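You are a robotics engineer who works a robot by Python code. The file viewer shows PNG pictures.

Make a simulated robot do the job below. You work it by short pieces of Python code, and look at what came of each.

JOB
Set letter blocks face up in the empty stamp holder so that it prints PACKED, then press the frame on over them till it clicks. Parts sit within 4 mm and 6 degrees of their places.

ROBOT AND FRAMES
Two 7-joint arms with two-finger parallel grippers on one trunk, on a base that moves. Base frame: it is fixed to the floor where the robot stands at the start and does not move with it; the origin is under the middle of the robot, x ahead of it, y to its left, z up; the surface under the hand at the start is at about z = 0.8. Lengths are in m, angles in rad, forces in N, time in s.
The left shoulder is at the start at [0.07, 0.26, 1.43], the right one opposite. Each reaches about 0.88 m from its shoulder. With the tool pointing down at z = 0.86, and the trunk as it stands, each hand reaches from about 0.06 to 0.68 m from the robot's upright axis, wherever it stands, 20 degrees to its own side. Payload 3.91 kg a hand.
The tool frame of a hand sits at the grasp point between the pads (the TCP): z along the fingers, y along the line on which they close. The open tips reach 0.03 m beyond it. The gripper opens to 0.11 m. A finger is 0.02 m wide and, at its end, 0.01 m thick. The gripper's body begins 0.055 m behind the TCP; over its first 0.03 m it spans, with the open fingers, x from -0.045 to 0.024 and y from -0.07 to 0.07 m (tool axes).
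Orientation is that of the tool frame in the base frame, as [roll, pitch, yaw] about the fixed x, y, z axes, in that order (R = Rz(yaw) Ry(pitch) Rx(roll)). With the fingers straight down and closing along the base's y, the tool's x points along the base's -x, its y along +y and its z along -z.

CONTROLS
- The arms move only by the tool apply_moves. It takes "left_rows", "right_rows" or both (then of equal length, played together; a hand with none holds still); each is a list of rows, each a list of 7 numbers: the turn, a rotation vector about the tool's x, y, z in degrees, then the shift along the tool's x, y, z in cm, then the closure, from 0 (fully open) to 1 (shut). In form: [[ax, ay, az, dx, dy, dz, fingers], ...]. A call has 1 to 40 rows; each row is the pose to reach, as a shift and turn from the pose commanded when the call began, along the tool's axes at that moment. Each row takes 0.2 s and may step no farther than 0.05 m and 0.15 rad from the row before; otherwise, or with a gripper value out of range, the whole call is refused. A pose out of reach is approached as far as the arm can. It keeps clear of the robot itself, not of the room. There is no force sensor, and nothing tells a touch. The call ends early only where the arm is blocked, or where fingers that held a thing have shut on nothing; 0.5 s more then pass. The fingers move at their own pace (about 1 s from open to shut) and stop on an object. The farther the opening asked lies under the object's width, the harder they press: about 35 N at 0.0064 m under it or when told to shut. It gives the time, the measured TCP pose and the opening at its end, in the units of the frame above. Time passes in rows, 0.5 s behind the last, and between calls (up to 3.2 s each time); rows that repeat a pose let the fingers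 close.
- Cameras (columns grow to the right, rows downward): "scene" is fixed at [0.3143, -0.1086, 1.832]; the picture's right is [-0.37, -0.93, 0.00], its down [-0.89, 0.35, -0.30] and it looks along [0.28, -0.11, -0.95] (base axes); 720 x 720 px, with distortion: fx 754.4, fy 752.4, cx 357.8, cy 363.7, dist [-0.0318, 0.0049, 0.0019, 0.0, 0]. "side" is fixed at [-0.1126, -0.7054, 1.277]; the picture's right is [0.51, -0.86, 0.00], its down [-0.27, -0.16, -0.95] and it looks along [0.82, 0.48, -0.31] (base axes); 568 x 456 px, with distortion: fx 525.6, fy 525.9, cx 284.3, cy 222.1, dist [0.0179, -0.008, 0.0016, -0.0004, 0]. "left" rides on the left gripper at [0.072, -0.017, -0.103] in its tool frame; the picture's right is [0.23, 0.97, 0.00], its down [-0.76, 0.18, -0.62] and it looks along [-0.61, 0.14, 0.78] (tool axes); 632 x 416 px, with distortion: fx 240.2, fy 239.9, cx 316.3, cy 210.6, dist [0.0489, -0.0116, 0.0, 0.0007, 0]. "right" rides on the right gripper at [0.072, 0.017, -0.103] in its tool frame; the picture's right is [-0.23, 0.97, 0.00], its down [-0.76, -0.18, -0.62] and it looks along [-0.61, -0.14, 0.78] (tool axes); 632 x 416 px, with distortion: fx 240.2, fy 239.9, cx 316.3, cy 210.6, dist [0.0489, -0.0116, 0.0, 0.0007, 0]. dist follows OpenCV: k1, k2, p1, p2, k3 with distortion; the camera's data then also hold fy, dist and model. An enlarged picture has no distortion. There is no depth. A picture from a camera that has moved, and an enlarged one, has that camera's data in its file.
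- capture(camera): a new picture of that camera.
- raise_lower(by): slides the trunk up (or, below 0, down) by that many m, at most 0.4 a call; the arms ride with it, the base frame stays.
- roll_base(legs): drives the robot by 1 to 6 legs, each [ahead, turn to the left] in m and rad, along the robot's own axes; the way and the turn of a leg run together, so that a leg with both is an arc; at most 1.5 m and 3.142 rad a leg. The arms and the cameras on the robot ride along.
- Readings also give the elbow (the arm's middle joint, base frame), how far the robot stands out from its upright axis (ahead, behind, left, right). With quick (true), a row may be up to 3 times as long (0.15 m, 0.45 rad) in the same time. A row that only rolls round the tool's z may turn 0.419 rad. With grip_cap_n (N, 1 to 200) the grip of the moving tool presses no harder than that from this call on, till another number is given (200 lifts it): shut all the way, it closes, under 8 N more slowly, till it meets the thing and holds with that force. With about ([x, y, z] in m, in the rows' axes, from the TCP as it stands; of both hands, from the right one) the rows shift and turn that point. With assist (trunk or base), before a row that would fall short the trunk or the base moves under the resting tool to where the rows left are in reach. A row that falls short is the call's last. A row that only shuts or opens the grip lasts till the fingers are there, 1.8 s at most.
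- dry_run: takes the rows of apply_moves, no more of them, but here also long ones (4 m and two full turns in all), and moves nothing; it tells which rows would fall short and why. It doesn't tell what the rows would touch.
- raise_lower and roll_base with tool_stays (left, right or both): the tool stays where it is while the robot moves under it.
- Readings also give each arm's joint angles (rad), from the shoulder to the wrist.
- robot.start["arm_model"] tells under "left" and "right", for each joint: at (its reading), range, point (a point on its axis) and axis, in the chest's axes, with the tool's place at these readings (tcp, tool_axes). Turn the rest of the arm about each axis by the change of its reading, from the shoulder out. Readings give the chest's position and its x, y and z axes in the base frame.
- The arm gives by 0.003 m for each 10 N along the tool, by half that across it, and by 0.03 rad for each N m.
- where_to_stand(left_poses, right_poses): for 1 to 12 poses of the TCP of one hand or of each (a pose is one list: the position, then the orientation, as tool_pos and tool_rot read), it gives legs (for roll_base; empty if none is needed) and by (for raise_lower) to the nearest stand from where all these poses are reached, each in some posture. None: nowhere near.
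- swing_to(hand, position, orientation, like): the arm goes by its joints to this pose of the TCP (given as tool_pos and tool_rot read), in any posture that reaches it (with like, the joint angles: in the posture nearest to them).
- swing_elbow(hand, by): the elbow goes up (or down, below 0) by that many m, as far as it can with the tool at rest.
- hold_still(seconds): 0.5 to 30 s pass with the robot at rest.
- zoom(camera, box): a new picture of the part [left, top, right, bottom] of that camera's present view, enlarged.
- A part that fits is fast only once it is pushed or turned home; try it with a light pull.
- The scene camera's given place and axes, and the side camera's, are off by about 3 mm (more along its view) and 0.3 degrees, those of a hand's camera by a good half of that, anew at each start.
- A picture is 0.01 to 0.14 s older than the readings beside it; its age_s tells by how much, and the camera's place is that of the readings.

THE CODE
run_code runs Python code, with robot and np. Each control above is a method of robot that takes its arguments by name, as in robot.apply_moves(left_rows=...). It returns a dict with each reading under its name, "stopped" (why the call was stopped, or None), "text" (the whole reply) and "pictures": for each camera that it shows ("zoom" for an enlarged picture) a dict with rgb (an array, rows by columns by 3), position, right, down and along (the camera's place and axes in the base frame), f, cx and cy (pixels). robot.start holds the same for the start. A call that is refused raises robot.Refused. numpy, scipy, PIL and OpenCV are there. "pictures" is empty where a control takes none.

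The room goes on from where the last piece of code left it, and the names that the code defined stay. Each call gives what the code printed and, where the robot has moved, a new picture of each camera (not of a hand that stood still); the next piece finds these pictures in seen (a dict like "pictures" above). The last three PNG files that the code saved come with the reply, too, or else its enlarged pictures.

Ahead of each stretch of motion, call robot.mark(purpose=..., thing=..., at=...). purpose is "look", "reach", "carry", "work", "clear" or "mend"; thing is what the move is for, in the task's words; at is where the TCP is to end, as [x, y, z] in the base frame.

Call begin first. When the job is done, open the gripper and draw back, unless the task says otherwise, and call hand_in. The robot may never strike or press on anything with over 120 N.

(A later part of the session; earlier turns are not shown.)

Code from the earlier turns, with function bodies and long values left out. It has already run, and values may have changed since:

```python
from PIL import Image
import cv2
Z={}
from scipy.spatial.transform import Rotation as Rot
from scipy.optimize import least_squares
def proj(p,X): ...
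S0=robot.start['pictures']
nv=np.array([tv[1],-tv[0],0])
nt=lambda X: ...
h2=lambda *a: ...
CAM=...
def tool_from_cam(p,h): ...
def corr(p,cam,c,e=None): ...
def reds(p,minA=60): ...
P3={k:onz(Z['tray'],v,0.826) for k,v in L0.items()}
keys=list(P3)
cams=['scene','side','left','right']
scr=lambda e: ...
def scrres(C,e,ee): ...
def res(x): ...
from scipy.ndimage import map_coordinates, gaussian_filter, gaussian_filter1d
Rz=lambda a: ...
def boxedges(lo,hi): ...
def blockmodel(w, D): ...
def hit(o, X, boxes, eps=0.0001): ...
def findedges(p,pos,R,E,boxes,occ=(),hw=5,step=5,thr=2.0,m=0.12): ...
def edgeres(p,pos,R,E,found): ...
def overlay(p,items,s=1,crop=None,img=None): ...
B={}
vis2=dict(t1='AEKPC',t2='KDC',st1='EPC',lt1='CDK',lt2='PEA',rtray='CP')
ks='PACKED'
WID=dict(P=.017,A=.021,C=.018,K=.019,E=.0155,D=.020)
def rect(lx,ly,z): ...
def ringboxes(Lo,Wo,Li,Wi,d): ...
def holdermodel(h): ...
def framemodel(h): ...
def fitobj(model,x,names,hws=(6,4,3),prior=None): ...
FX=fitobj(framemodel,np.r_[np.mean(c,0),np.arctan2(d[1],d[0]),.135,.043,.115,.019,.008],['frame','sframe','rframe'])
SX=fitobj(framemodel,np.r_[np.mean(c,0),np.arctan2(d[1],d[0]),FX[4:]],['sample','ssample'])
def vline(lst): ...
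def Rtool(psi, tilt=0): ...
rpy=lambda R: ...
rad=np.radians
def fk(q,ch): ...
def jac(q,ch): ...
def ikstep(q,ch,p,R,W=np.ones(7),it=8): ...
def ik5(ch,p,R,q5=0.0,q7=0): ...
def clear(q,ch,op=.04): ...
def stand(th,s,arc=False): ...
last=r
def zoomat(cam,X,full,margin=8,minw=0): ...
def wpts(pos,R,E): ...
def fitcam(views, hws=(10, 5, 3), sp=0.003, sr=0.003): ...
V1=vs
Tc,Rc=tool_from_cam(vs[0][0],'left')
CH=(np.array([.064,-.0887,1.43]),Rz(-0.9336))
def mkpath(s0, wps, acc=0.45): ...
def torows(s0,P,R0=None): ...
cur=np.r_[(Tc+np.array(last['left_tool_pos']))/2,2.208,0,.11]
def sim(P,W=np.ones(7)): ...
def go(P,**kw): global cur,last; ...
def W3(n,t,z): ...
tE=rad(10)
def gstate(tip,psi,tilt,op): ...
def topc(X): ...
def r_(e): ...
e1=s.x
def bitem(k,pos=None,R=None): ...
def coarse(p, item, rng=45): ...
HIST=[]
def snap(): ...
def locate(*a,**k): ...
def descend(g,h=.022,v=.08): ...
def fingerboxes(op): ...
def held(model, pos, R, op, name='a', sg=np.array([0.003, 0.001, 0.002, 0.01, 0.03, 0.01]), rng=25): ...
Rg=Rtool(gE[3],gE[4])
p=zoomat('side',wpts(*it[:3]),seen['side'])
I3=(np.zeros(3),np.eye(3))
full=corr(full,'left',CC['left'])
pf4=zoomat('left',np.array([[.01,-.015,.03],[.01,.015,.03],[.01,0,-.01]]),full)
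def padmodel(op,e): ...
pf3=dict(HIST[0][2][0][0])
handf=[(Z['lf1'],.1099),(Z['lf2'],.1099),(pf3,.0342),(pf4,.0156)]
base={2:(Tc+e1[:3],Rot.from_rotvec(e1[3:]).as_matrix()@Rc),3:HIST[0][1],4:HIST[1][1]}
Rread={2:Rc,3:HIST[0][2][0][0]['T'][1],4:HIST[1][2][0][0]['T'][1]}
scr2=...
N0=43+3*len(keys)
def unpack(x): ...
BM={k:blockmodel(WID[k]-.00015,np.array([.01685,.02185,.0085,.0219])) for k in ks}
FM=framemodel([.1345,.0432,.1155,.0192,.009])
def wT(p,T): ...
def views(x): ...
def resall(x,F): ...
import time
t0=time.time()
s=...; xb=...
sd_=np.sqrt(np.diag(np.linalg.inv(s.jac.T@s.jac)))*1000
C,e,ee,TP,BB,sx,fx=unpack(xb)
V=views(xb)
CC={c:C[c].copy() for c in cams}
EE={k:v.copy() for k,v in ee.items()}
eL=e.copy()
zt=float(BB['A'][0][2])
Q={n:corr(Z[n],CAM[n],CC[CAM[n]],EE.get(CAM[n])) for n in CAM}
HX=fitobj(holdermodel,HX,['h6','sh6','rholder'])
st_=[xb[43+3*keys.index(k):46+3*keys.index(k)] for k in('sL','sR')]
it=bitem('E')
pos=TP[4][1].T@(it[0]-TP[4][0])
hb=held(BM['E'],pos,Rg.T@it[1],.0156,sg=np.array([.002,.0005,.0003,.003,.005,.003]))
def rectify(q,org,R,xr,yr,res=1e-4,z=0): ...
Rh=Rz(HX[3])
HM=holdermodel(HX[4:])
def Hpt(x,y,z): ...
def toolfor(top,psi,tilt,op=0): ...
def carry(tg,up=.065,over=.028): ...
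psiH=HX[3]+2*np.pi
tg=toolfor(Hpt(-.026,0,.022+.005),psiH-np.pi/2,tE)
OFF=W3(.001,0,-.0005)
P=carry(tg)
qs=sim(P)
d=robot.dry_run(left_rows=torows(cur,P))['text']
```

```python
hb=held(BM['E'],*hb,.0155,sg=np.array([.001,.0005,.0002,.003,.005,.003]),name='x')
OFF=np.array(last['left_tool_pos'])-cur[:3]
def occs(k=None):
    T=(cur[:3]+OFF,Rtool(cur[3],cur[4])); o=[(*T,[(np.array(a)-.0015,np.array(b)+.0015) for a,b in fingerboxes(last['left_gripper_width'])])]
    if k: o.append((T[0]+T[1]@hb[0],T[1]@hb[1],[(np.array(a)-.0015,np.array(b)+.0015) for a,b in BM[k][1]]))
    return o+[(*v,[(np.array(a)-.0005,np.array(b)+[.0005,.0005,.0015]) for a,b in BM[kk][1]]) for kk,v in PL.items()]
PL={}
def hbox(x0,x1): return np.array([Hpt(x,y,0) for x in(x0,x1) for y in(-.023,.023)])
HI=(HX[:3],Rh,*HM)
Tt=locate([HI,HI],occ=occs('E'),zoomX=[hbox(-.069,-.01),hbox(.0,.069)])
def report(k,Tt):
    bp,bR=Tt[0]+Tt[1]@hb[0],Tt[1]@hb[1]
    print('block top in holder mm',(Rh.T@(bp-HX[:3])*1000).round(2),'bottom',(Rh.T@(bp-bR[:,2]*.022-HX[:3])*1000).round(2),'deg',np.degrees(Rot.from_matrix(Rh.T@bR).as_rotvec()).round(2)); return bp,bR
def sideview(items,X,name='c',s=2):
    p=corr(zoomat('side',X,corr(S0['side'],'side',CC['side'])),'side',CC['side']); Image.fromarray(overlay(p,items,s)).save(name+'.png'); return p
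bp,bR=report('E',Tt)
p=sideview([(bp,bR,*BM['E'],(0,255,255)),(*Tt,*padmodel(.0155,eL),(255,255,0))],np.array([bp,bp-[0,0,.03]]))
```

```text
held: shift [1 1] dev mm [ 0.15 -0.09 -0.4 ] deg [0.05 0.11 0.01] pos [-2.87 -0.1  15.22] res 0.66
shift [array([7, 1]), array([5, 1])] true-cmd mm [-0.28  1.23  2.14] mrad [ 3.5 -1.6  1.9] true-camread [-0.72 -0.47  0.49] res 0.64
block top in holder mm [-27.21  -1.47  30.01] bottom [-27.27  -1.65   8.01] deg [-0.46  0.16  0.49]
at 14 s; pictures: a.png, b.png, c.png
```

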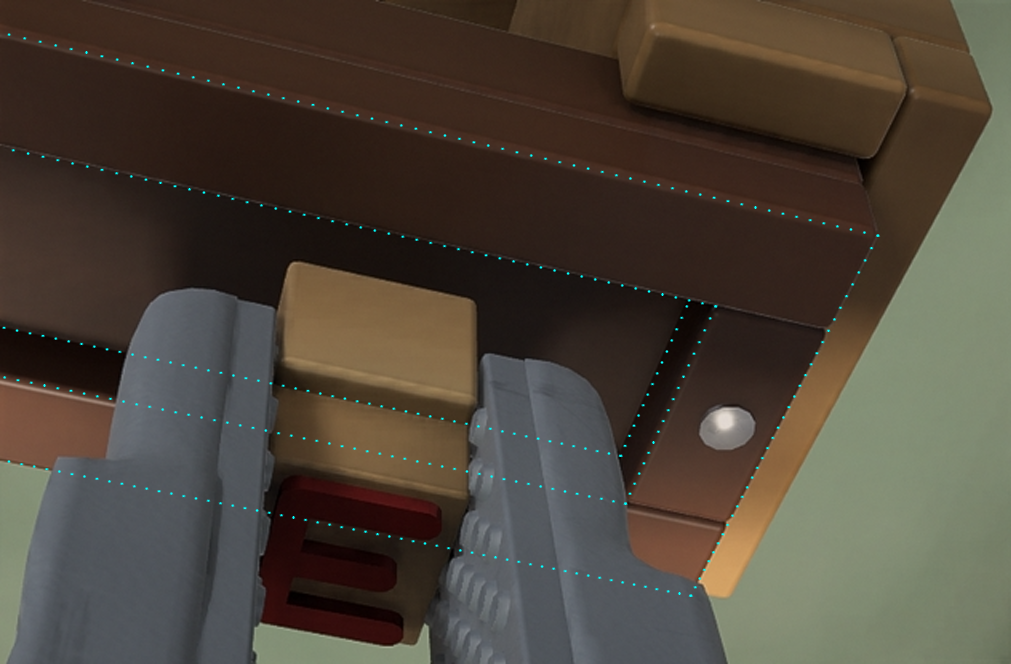

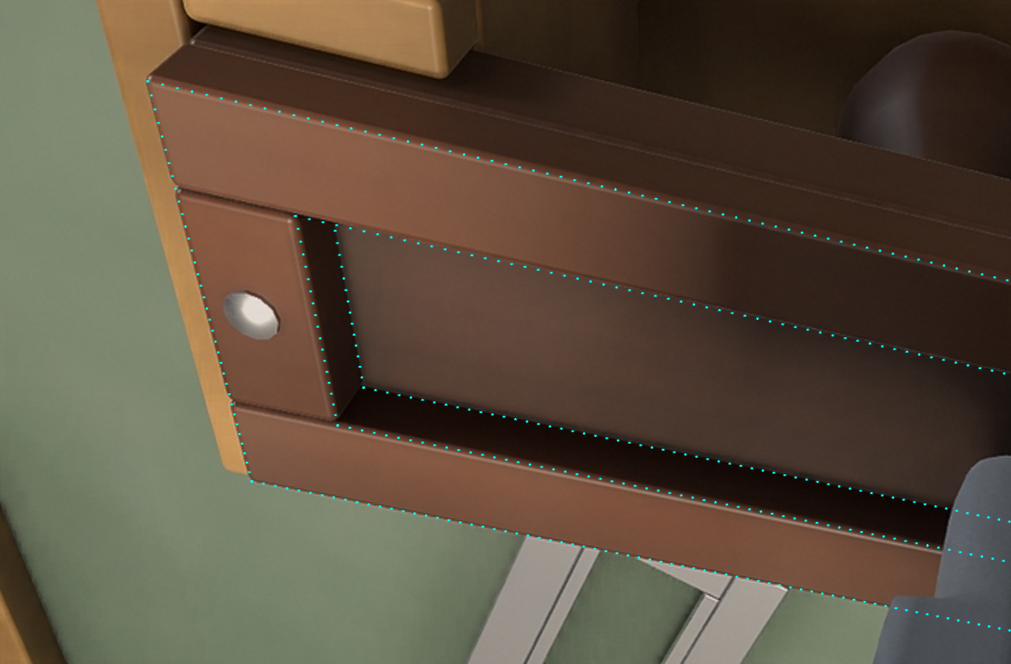

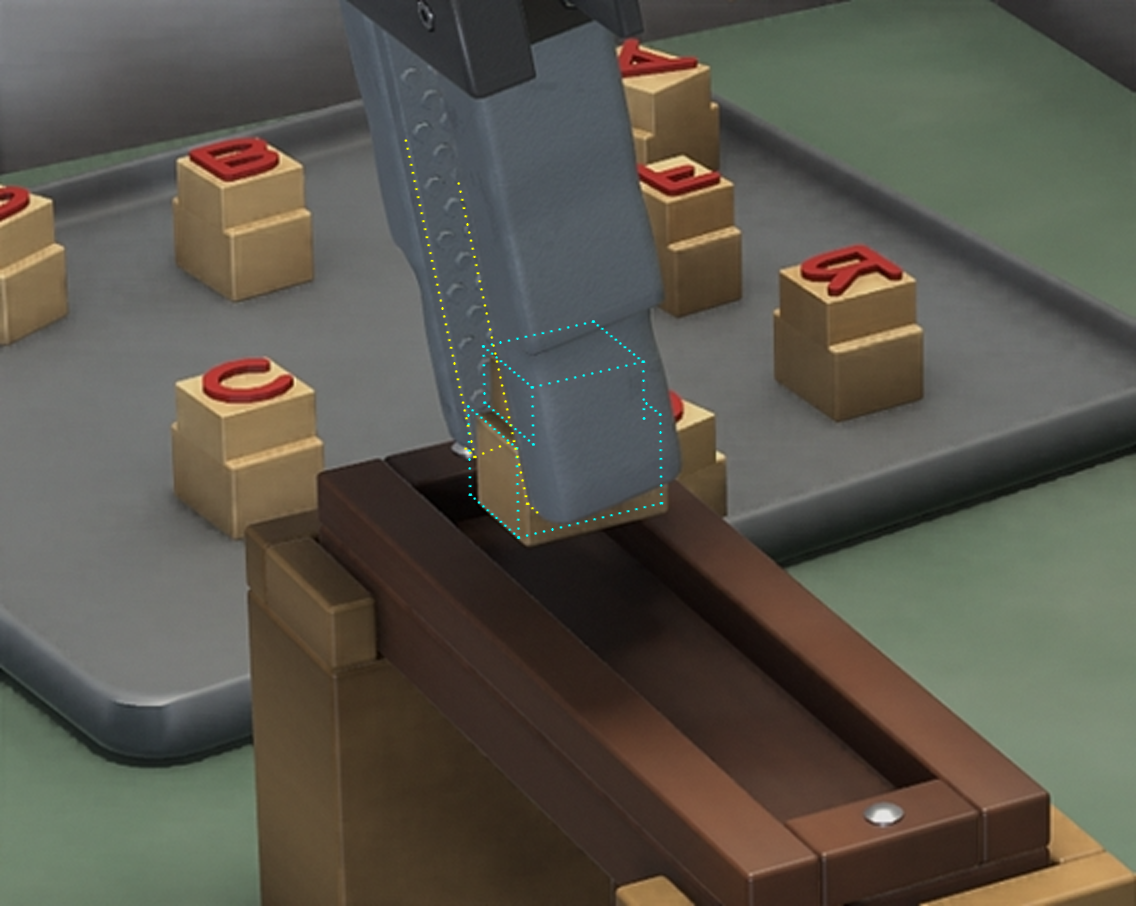

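```python
def heldjoint(model,Tt,sg=np.array([.002,.0005,.002,.005,.008,.005]),X=None,names='bc',occx=()):
    global hb
    pos,R=hb; op=last['left_gripper_width']; E,bx=model
    full=corr(wT(last['pictures']['left'],Tt),'left',CC['left'])
    ps=lambda e:(Tt[0]+Tt[1]@(pos+e[:3]),Tt[1]@Rot.from_rotvec(e[3:]).as_matrix()@R)
    e=np.zeros(6); Xw=wpts(*ps(e),E) if X is None else X
    qs=[corr(wT(zoomat('left',Xw,full),Tt),'left',CC['left']),corr(zoomat('side',Xw,corr(S0['side'],'side',CC['side'])),'side',CC['side'])]
    occ=[(*Tt,[(np.array(a)-[.001,0,.001],np.array(b)+[.001,0,.001]) for a,b in fingerboxes(op)])]+list(occx)
    for hw in (7,5,3,3):
        F=[findedges(q,*ps(e),E,bx,occ=occ,hw=hw,thr=1.2) for q in qs]
        s=least_squares(lambda e:np.concatenate([np.arcsinh(edgeres(q,*ps(e),E,f)/k) for q,f,k in zip(qs,F,(2.5,1.))]+[e/sg]),e,x_scale=1e-3); e=s.x
    print('joint: dev mm',(e[:3]*1000).round(2),'deg',np.degrees(e[3:]).round(2),'pos',((pos+e[:3])*1000).round(2))
    for n,q in zip(names,qs): Image.fromarray(overlay(q,[(*ps(e),E,bx,(0,255,255))]+([(*HI,(255,255,0))] if q is qs[1] else []),2 if q is qs[1] else 1.4)).save(n+'.png')
    hb=(pos+e[:3],Rot.from_rotvec(e[3:]).as_matrix()@R)
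heldjoint(BM['E'],Tt); bp,bR=report('E',Tt)
```

```text
joint: dev mm [-1.09  0.33  1.99] deg [-0.02  0.8   0.06] pos [-3.96  0.23 17.21]
block top in holder mm [-27.54  -0.06  28.25] bottom [-27.61  -0.54   6.26] deg [-1.25  0.19  0.43]
at 14 s; pictures: b.png, c.png
```

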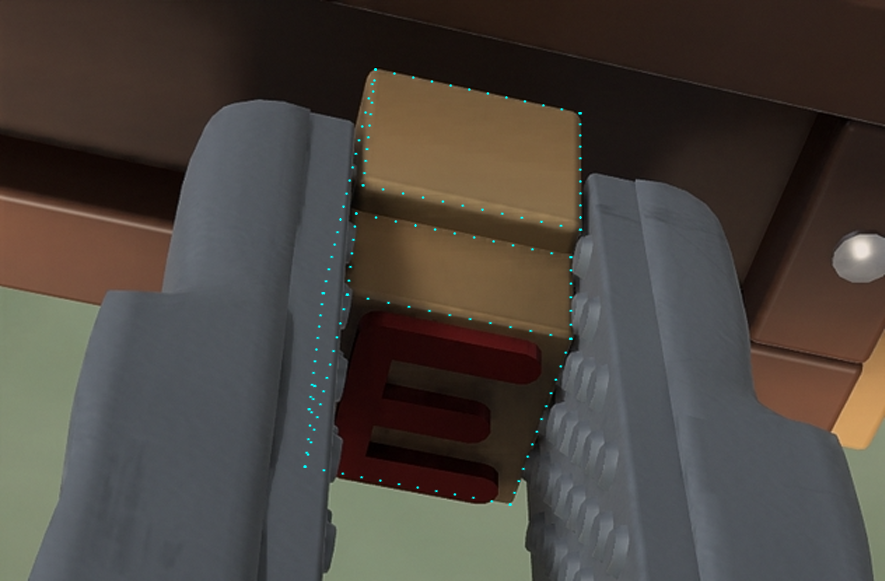

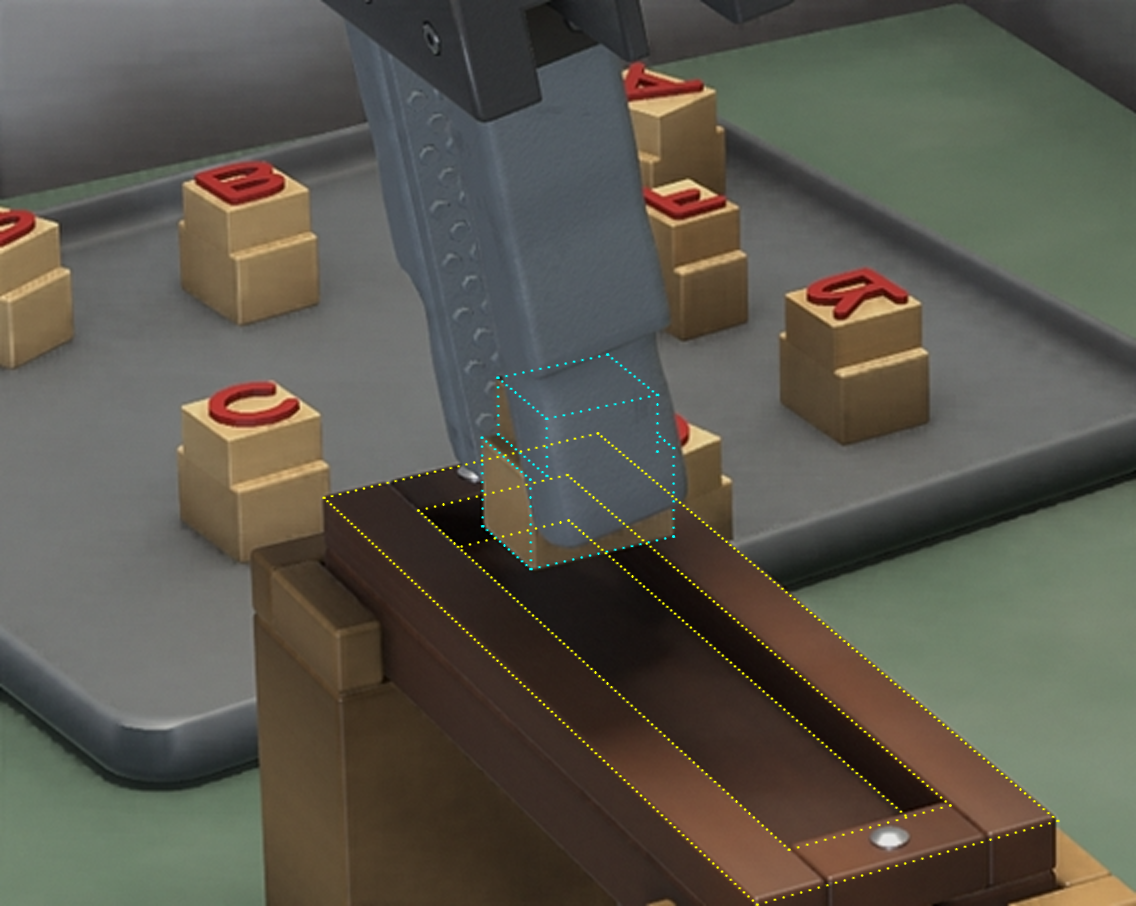

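```python
def aim(Tt,bottom,dpsi=0,dtilt=0,H=.022):
    # commanded state that brings the held thing's foot to this place in the holder
    foot=hb[0]-hb[1][:,2]*H; now=Tt[0]+Tt[1]@foot; s=cur.copy(); s[3]+=dpsi; s[4]+=dtilt
    s[:3]+=Hpt(*bottom)-now-(Rtool(s[3],s[4])-Rtool(cur[3],cur[4]))@foot; return s
def check(k,zx,**kw):
    global OFF,Tt,bp,bR
    OFF=np.array(last['left_tool_pos'])-cur[:3]
    Tt=locate([HI]*len(zx),occ=occs(k),zoomX=[hbox(*z) for z in zx],names='a',rng=31)
    heldjoint(BM[k],Tt,occx=occs()[1:],**kw); bp,bR=report(k,Tt)
s1=aim(Tt,(-.0262,0,.0018),dpsi=rad(-.35),dtilt=rad(.6))
r=go(mkpath(cur,[(s1,.02,0)]))
check('E',[(-.069,-.01),(0,.069)],sg=np.array([.0005,.0003,.0005,.002,.002,.002]))
```

```text
t 15.1 rows 2 stopped None err mm(n,t,z) [0.8 0.6 0.9] mrad [3.5 1.  2.5] w 0.0155 q [-0.08  0.15 -0.16  1.96  0.2  -1.71  0.39] chest z 1.4292 wall [0.157 0.311 0.321 0.326 0.38 ]
shift [array([-5, -1]), array([-1,  1])] true-cmd mm [0.28 0.88 1.5 ] mrad [ 5.2  0.9 -0.3] true-camread [-0.15  0.42 -0.51] res 0.78
joint: dev mm [-0.1   0.05  0.2 ] deg [-0.02  0.06  0.02] pos [-4.06  0.28 17.41]
block top in holder mm [-25.83   0.91  22.96] bottom [-25.95   0.58   0.96] deg [-0.85  0.32 -0.05]
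at 15 s; pictures: scene, left, side, a.png, b.png, c.png
```

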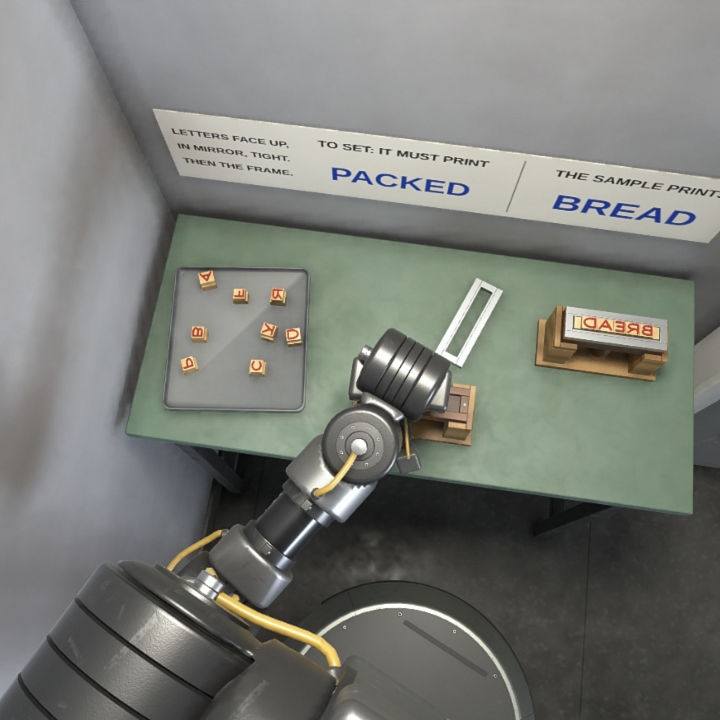

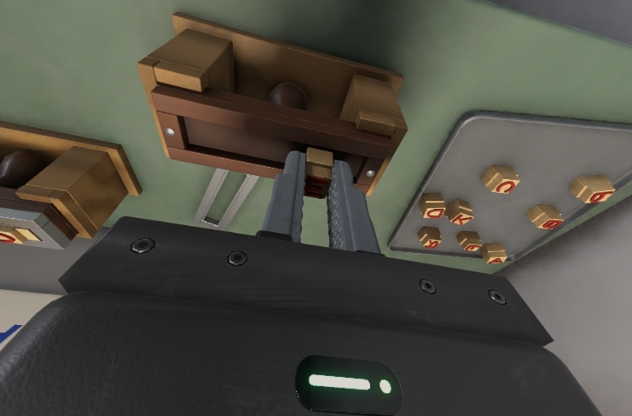

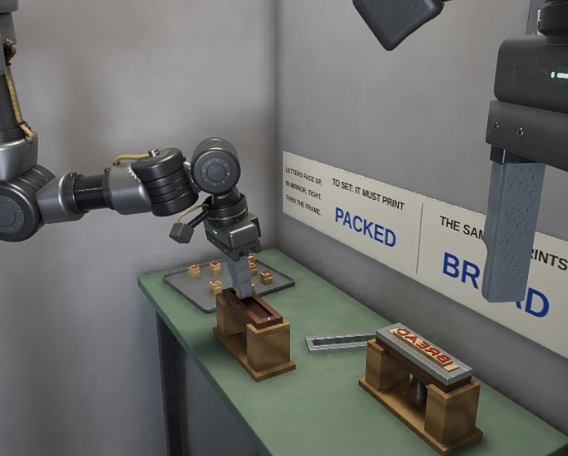

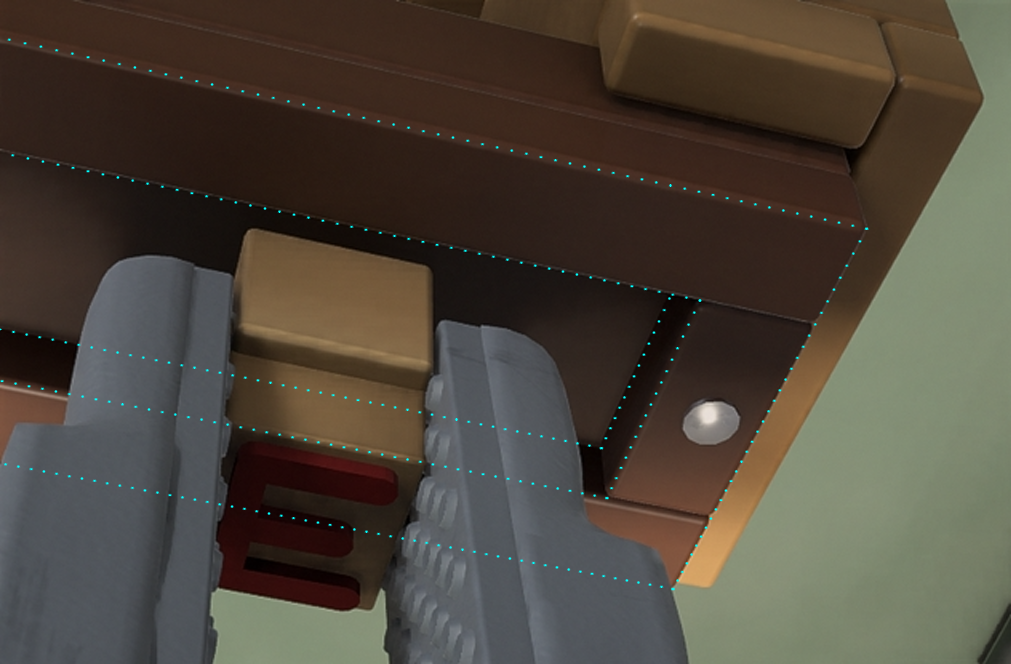

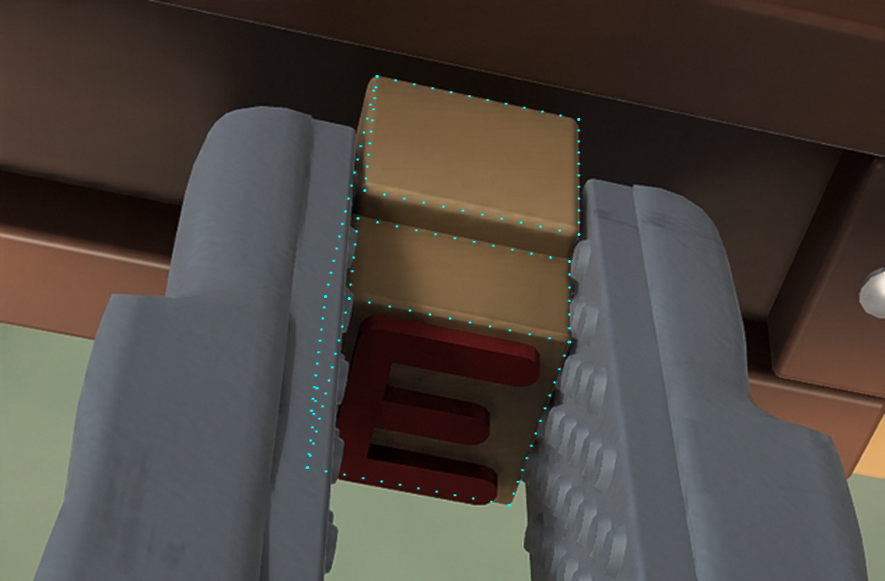

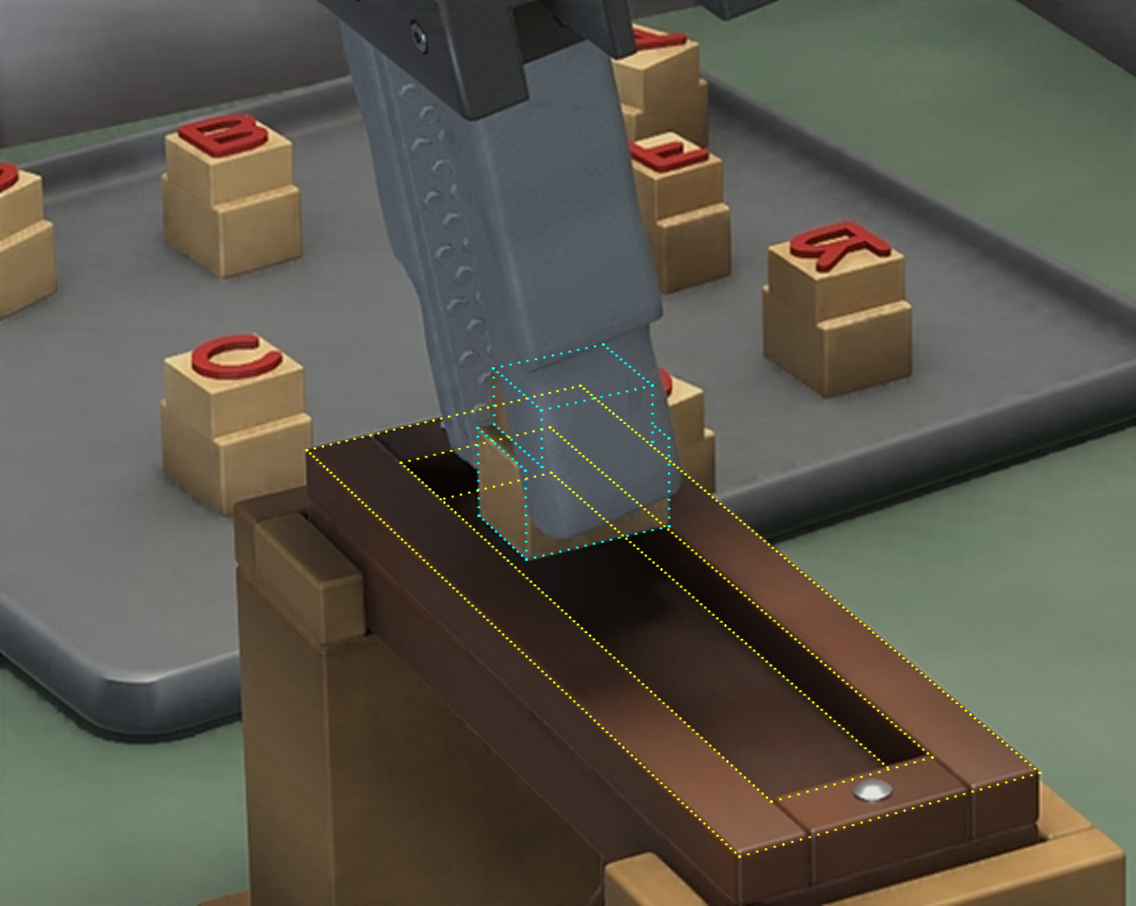

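```python
P=np.array([aim(Tt,(-.0262,-.0000,z)) for z in (.0007,-.001,-.004,-.0062)])
r=go(P)
check('E',[(-.069,-.01),(0,.069)],sg=np.array([.0005,.0003,.0005,.004,.004,.002]))
```

```text
t 16.2 rows 4 stopped None err mm(n,t,z) [-0.6  0.7  0.9] mrad [3.5 1.  2.5] w 0.0155 q [-0.09  0.14 -0.16  1.95  0.2  -1.69  0.39] chest z 1.4292 wall [0.158 0.312 0.321 0.327 0.381]
shift [array([ 7, -3]), array([ 9, -3])] true-cmd mm [-0.47 -0.49  1.74] mrad [4.7 1.  2.2] true-camread [-0.81  0.3   0.18] res 1.0
joint: dev mm [-0.    0.02 -0.25] deg [-0.05 -0.37  0.03] pos [-4.06  0.3  17.16]
block top in holder mm [-24.74  -0.47  16.29] bottom [-24.87  -0.66  -5.71] deg [-0.49  0.33  0.07]
at 16 s; pictures: scene, left, side, a.png, b.png, c.png
```

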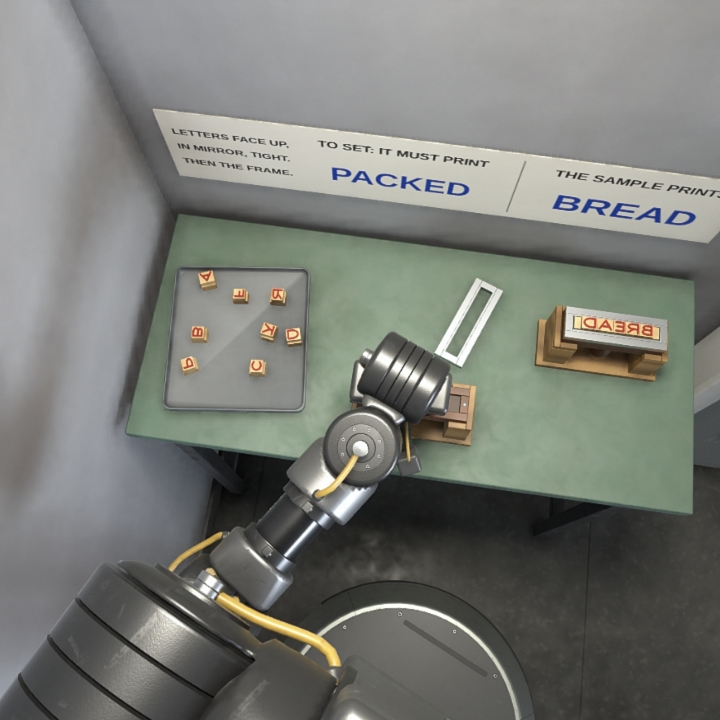

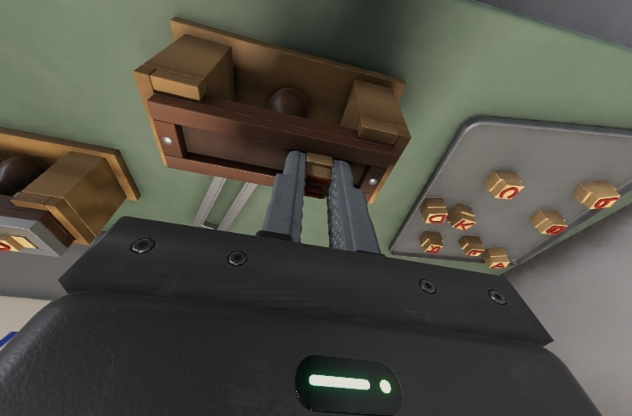

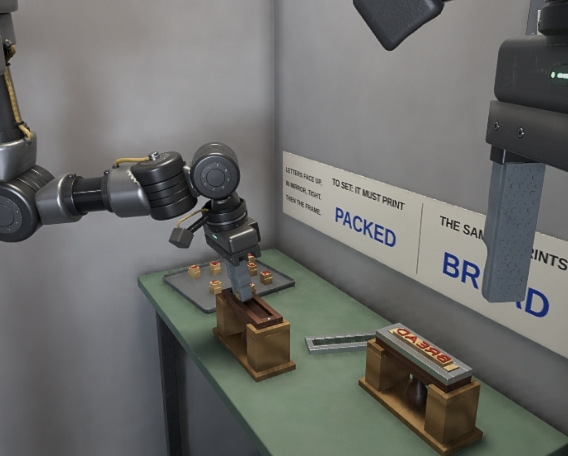

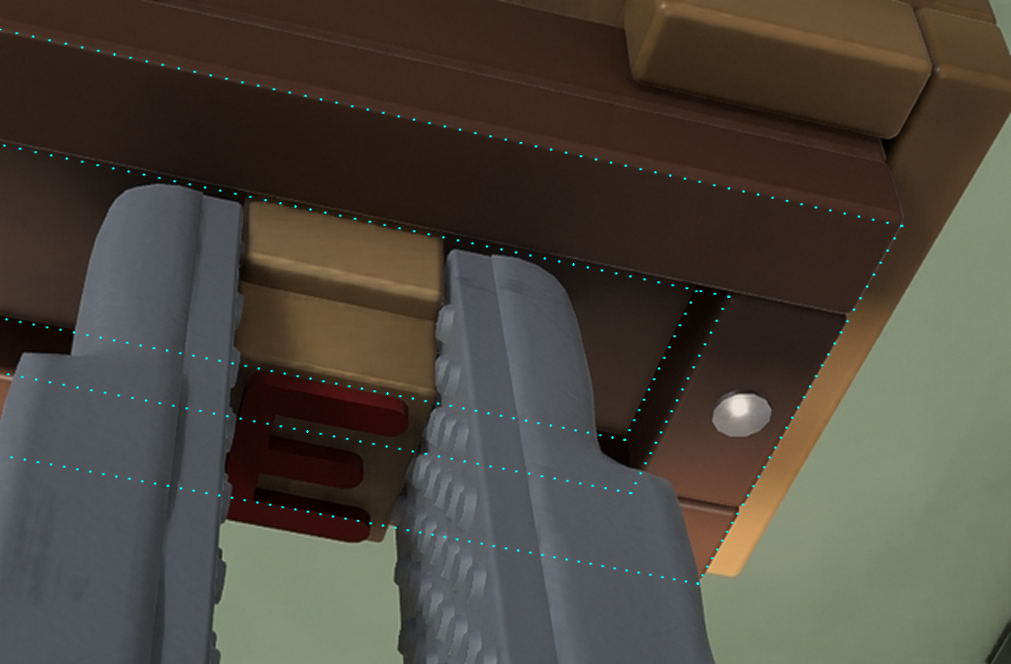

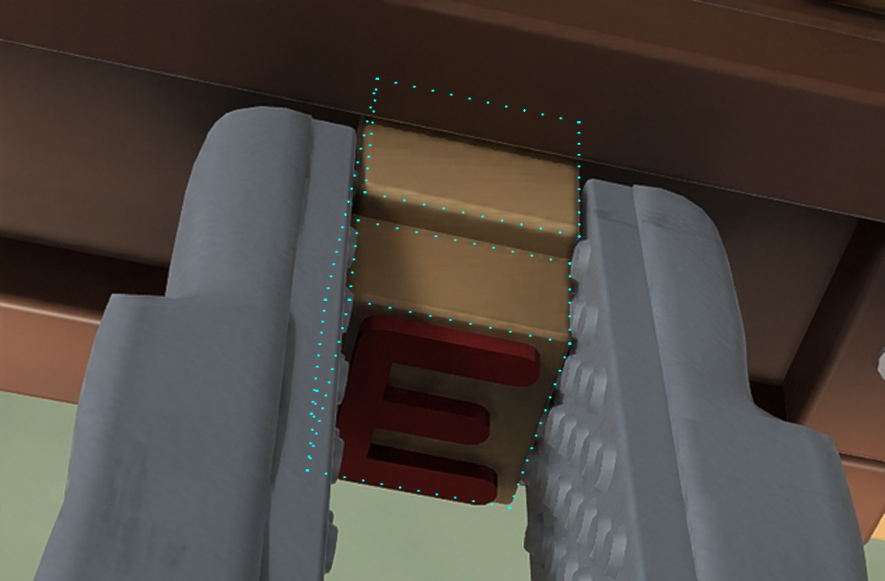

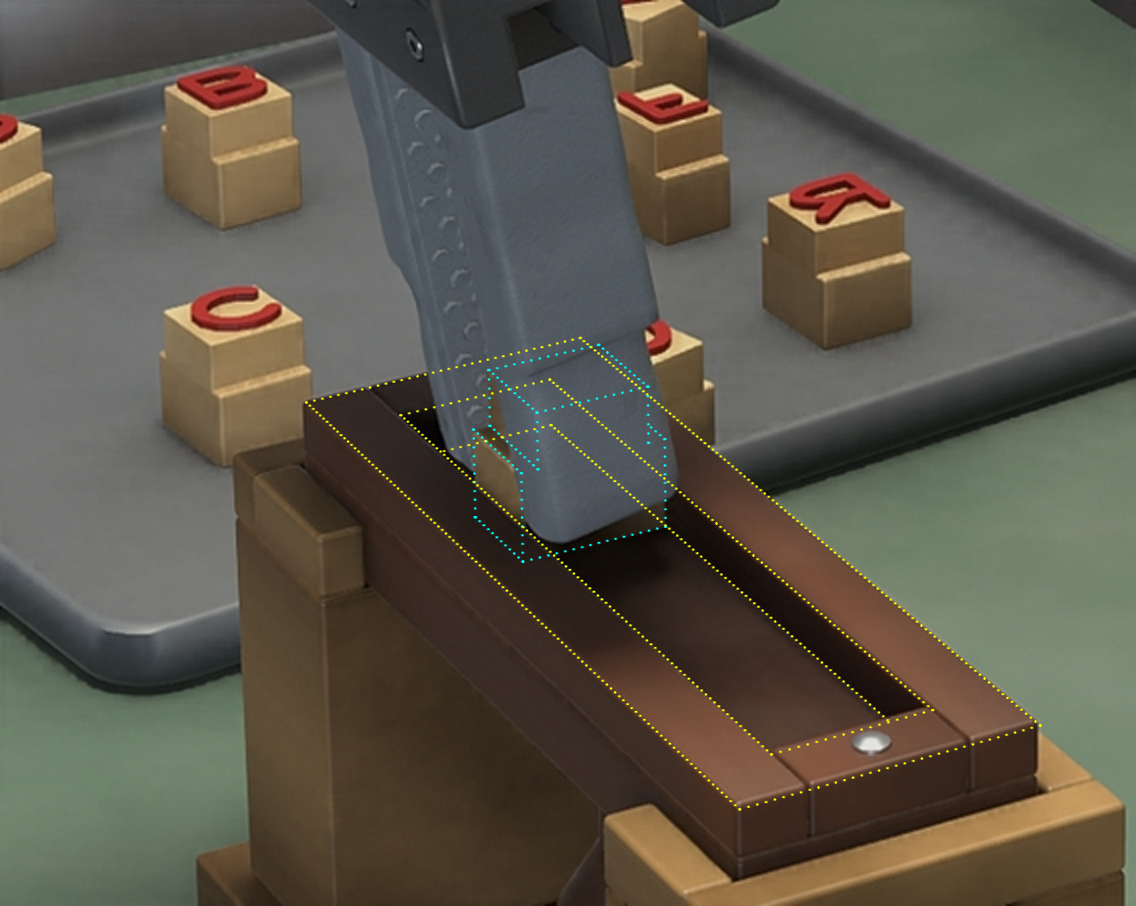

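```python
def release(k,op=.027,up=.026):
    o=cur.copy();o[5]=op; u=o.copy();u[2]+=up
    robot.mark(purpose='clear',thing='letter block '+k,at=[float(v) for v in u[:3]])
    return go(np.r_[[o],mkpath(o,[(u,.12,0)])])
def graspstate(k,psi,dx,tilt=0,depth=.0066):
    return gstate(np.r_[B[k][:2],zt-depth]+Rz(B[k][2])[:,0]*dx,psi,tilt,.034)
def reach(k,g,dry=False,hz=.016):
    h=g.copy();h[2]+=hz; h[:3]-=W3(0,.0015,0); b=h.copy();b[2]=max(cur[2]-.012,h[2]+.04)
    m=(cur+b)/2; m[2]=cur[2]+.012
    P=mkpath(cur,[(m,.24,.04),(b,.24,.05,b[2]-h[2]-.025),(h,.12,0)]); qs=sim(P)
    cl=np.min([clear(q,CH)['side'] for q in qs],0); cb=np.min([clear(q,CH)['back'] for q in qs])
    d=robot.dry_run(left_rows=torows(cur,P))['text']; print(len(P),d,'q',qs[-1].round(2),'wall',cl,cb)
    if dry or 'every' not in d or cl.min()<.012: return
    robot.mark(purpose='reach',thing='letter block '+k,at=[float(v) for v in g[:3]]); return go(P)
r=go(np.array([aim(Tt,(-.0258,-.0003,-.0066))]))
r=release('E',up=.03)
gD=graspstate('D',B['D'][2],-.0015)
r=reach('D',gD)
```

```text
t 16.8 rows 1 stopped None err mm(n,t,z) [ 0.3 -0.3  0.9] mrad [1.6 1.  2.2] w 0.0155 q [-0.09  0.14 -0.15  1.94  0.21 -1.68  0.38] chest z 1.4293 wall [0.159 0.312 0.321 0.327 0.381]
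t 18.3 rows 4 stopped None err mm(n,t,z) [1.3 0.6 1. ] mrad [3.5 1.  0.5] w 0.0267 q [-0.07  0.16 -0.16  2.03  0.2  -1.78  0.4 ] chest z 1.4292 wall [0.155 0.309 0.32  0.326 0.38 ]
14 left hand would fall short: row 3, 4, 5, 6, 7, 8, 9, 10, 11, 12, 13, 14 (row 3: the arm would meet the robot's body; short by 0.007 m and 0.052 rad; another posture of the arm reaches the last pose; with assist the robot looks for a place from which the rows are in reach) q [ 0.15  0.08  0.53  1.48 -0.08 -1.65 -1.32] wall [0.159 0.192 0.175 0.194 0.136] 0.118
at 18 s; pictures: scene, left, side
```

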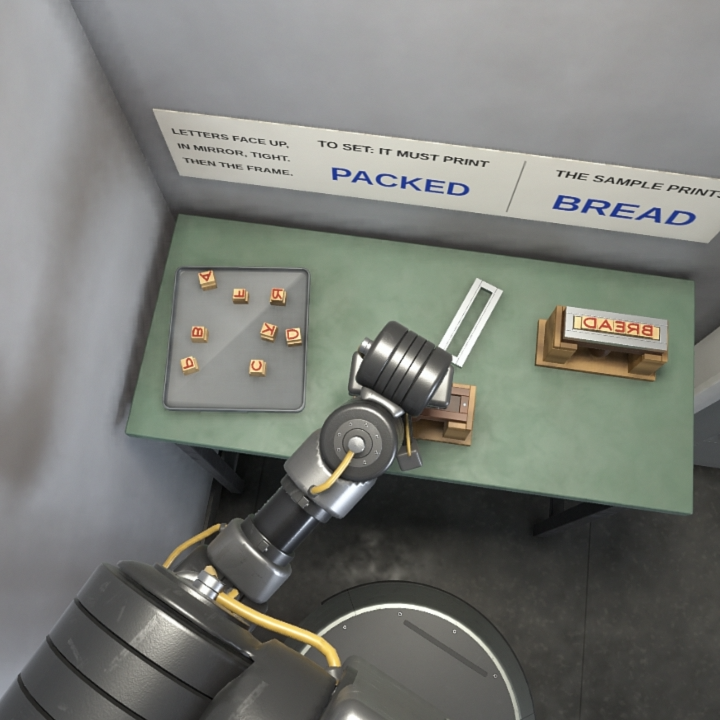

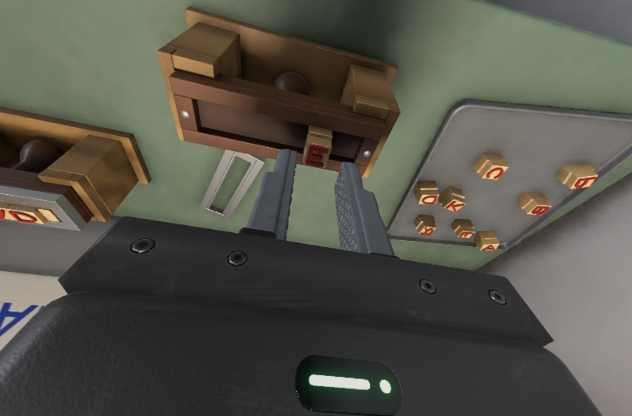

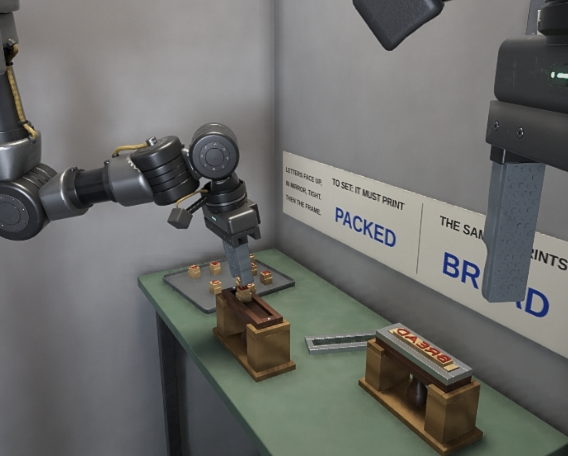

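```python
import re
def firstbad(P):
    d=robot.dry_run(left_rows=torows(cur,P))['text']
    return (None if 'every' in d else int(re.search(r'row (\d+)',d).group(1))-1),d
for tl in (10,13,16,19,22,25):
    a=cur.copy();a[4]=rad(tl); Ra=Rtool(a[3],a[4]); R0=Rtool(cur[3],cur[4]); Rs=[Ra@Rz(rad(d)) for d in range(0,90,4)]
    rows=[[*map(float,np.degrees(Rot.from_matrix(R0.T@R).as_rotvec())),0,0,0,.75] for R in Rs]
    d=robot.dry_run(left_rows=rows)['text']; q=np.array(last['left_joint angles']);qs=[]
    for R in Rs: q=ikstep(q,CH,cur[:3],R);qs.append(q)
    if 'every' in d: print(tl,'ok',qs[0].round(2),qs[10].round(2),qs[-1].round(2))
    else: i=int(re.search(r'row (\d+)',d).group(1))-1; print(tl,i,qs[i].round(2),d[:200])
```

```text
10 7 [-0.07  0.11 -0.08  2.02  0.08 -1.79 -0.06] left hand would fall short: row 8, 9, 10, 11, 12, 13, 14, 15, 16, 17, 18, 19, 20, 21, 22, 23 (row 8: the arm would meet the robot's body; short by 0.001 m and 0.105 rad; another posture of the arm rea
13 ok [-0.09  0.19 -0.19  2.04  0.2  -1.73  0.44] [-0.1   0.13 -0.09  2.04  0.02 -1.73 -0.19] [-0.1   0.06  0.02  2.04 -0.2  -1.73 -0.94]
16 ok [-0.1   0.23 -0.23  2.05  0.19 -1.68  0.51] [-0.12  0.17 -0.14  2.06 -0.   -1.68 -0.11] [-0.12  0.1  -0.02  2.05 -0.23 -1.68 -0.85]
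19 ok [-0.11  0.29 -0.29  2.07  0.17 -1.63  0.6 ] [-0.13  0.23 -0.19  2.07 -0.03 -1.63 -0.01] [-0.13  0.16 -0.07  2.07 -0.27 -1.63 -0.74]
22 ok [-0.11  0.37 -0.37  2.08  0.16 -1.58  0.72] [-0.13  0.31 -0.27  2.08 -0.06 -1.58  0.13] [-0.14  0.24 -0.15  2.08 -0.32 -1.59 -0.58]
25 ok [-0.08  0.47 -0.49  2.09  0.15 -1.54  0.87] [-0.11  0.42 -0.38  2.09 -0.08 -1.54  0.3 ] [-0.12  0.36 -0.25  2.08 -0.37 -1.54 -0.39]
at 18 s; pictures: scene, side
```

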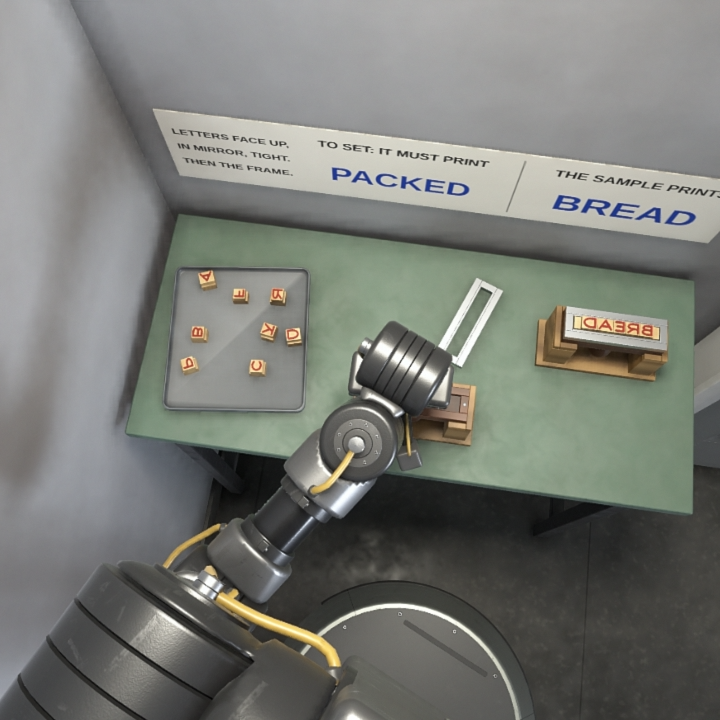

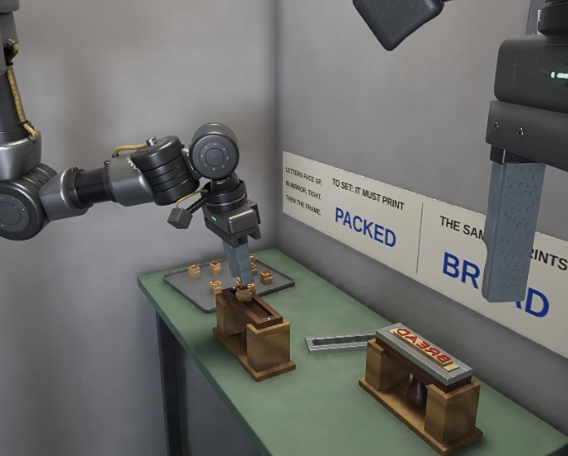

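```python
def wristok(qs):
    qq=np.array([np.interp(np.linspace(0,len(qs)-1,4*len(qs)),np.arange(len(qs)),qs[:,j]) for j in range(7)]).T
    z=(qq[:,6]>-.65)&(qq[:,6]<.2); return (not z.any() or qq[z,5].min()>-1.72) and qq[:,5].min()>-1.99
def reach(k,g,dry=False,hz=.016,side=.0015):
    h=g.copy();h[2]+=hz; h[:3]-=W3(0,side,0); b=h.copy();b[2]=h[2]+.045
    for tl in (0,4,8,12,16,20):
        m=(cur+b)/2; m[2]=cur[2]+.004; m[4]+=rad(tl)
        P=mkpath(cur,[(m,.24,.04),(b,.24,.05,.025),(h,.12,0)]); qs=sim(P)
        if wristok(qs): break
    cl=np.min([clear(q,CH)['side'] for q in qs],0); cb=np.min([clear(q,CH)['back'] for q in qs])
    d=robot.dry_run(left_rows=torows(cur,P))['text']; print(len(P),'lean',tl,d,'q',qs[-1].round(2),'wall',cl,cb)
    if dry or 'every' not in d or cl.min()<.012: return
    robot.mark(purpose='reach',thing='letter block '+k,at=[float(v) for v in g[:3]]); return go(P)
def bitem(k): return (np.r_[B[k][:2],zt],Rz(B[k][2]),*BM[k])
def seetray(ls,**kw):
    global OFF,Tt
    OFF=np.array(last['left_tool_pos'])-cur[:3]
    Tt=locate([bitem(k) for k in ls],occ=occs()[:1],**kw); OFF=Tt[0]-cur[:3]
PL={'E':(Hpt(-.0255,0,.015),Rh)}
r=reach('D',gD)
if r: seetray('DK')
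```

```text
14 lean 20 every row is in reach q [ 0.15  0.08  0.54  1.48 -0.13 -1.65 -1.29] wall [0.156 0.19  0.17  0.194 0.136] 0.118
t 22.1 rows 14 stopped None err mm(n,t,z) [0.3 0.  0. ] mrad [0.9 4.  5.5] w 0.0324 q [ 0.15  0.09  0.43  1.48  0.26 -1.66 -1.57] chest z 1.4291 wall [0.194 0.211 0.169 0.195 0.137]
shift [array([ 7, -7]), array([ 5, -7])] true-cmd mm [-0.05 -0.79  1.07] mrad [1.2 5.6 3.7] true-camread [ 1.14 -1.67 -0.21] res 0.34
at 22 s; pictures: scene, left, side, a.png, b.png
```

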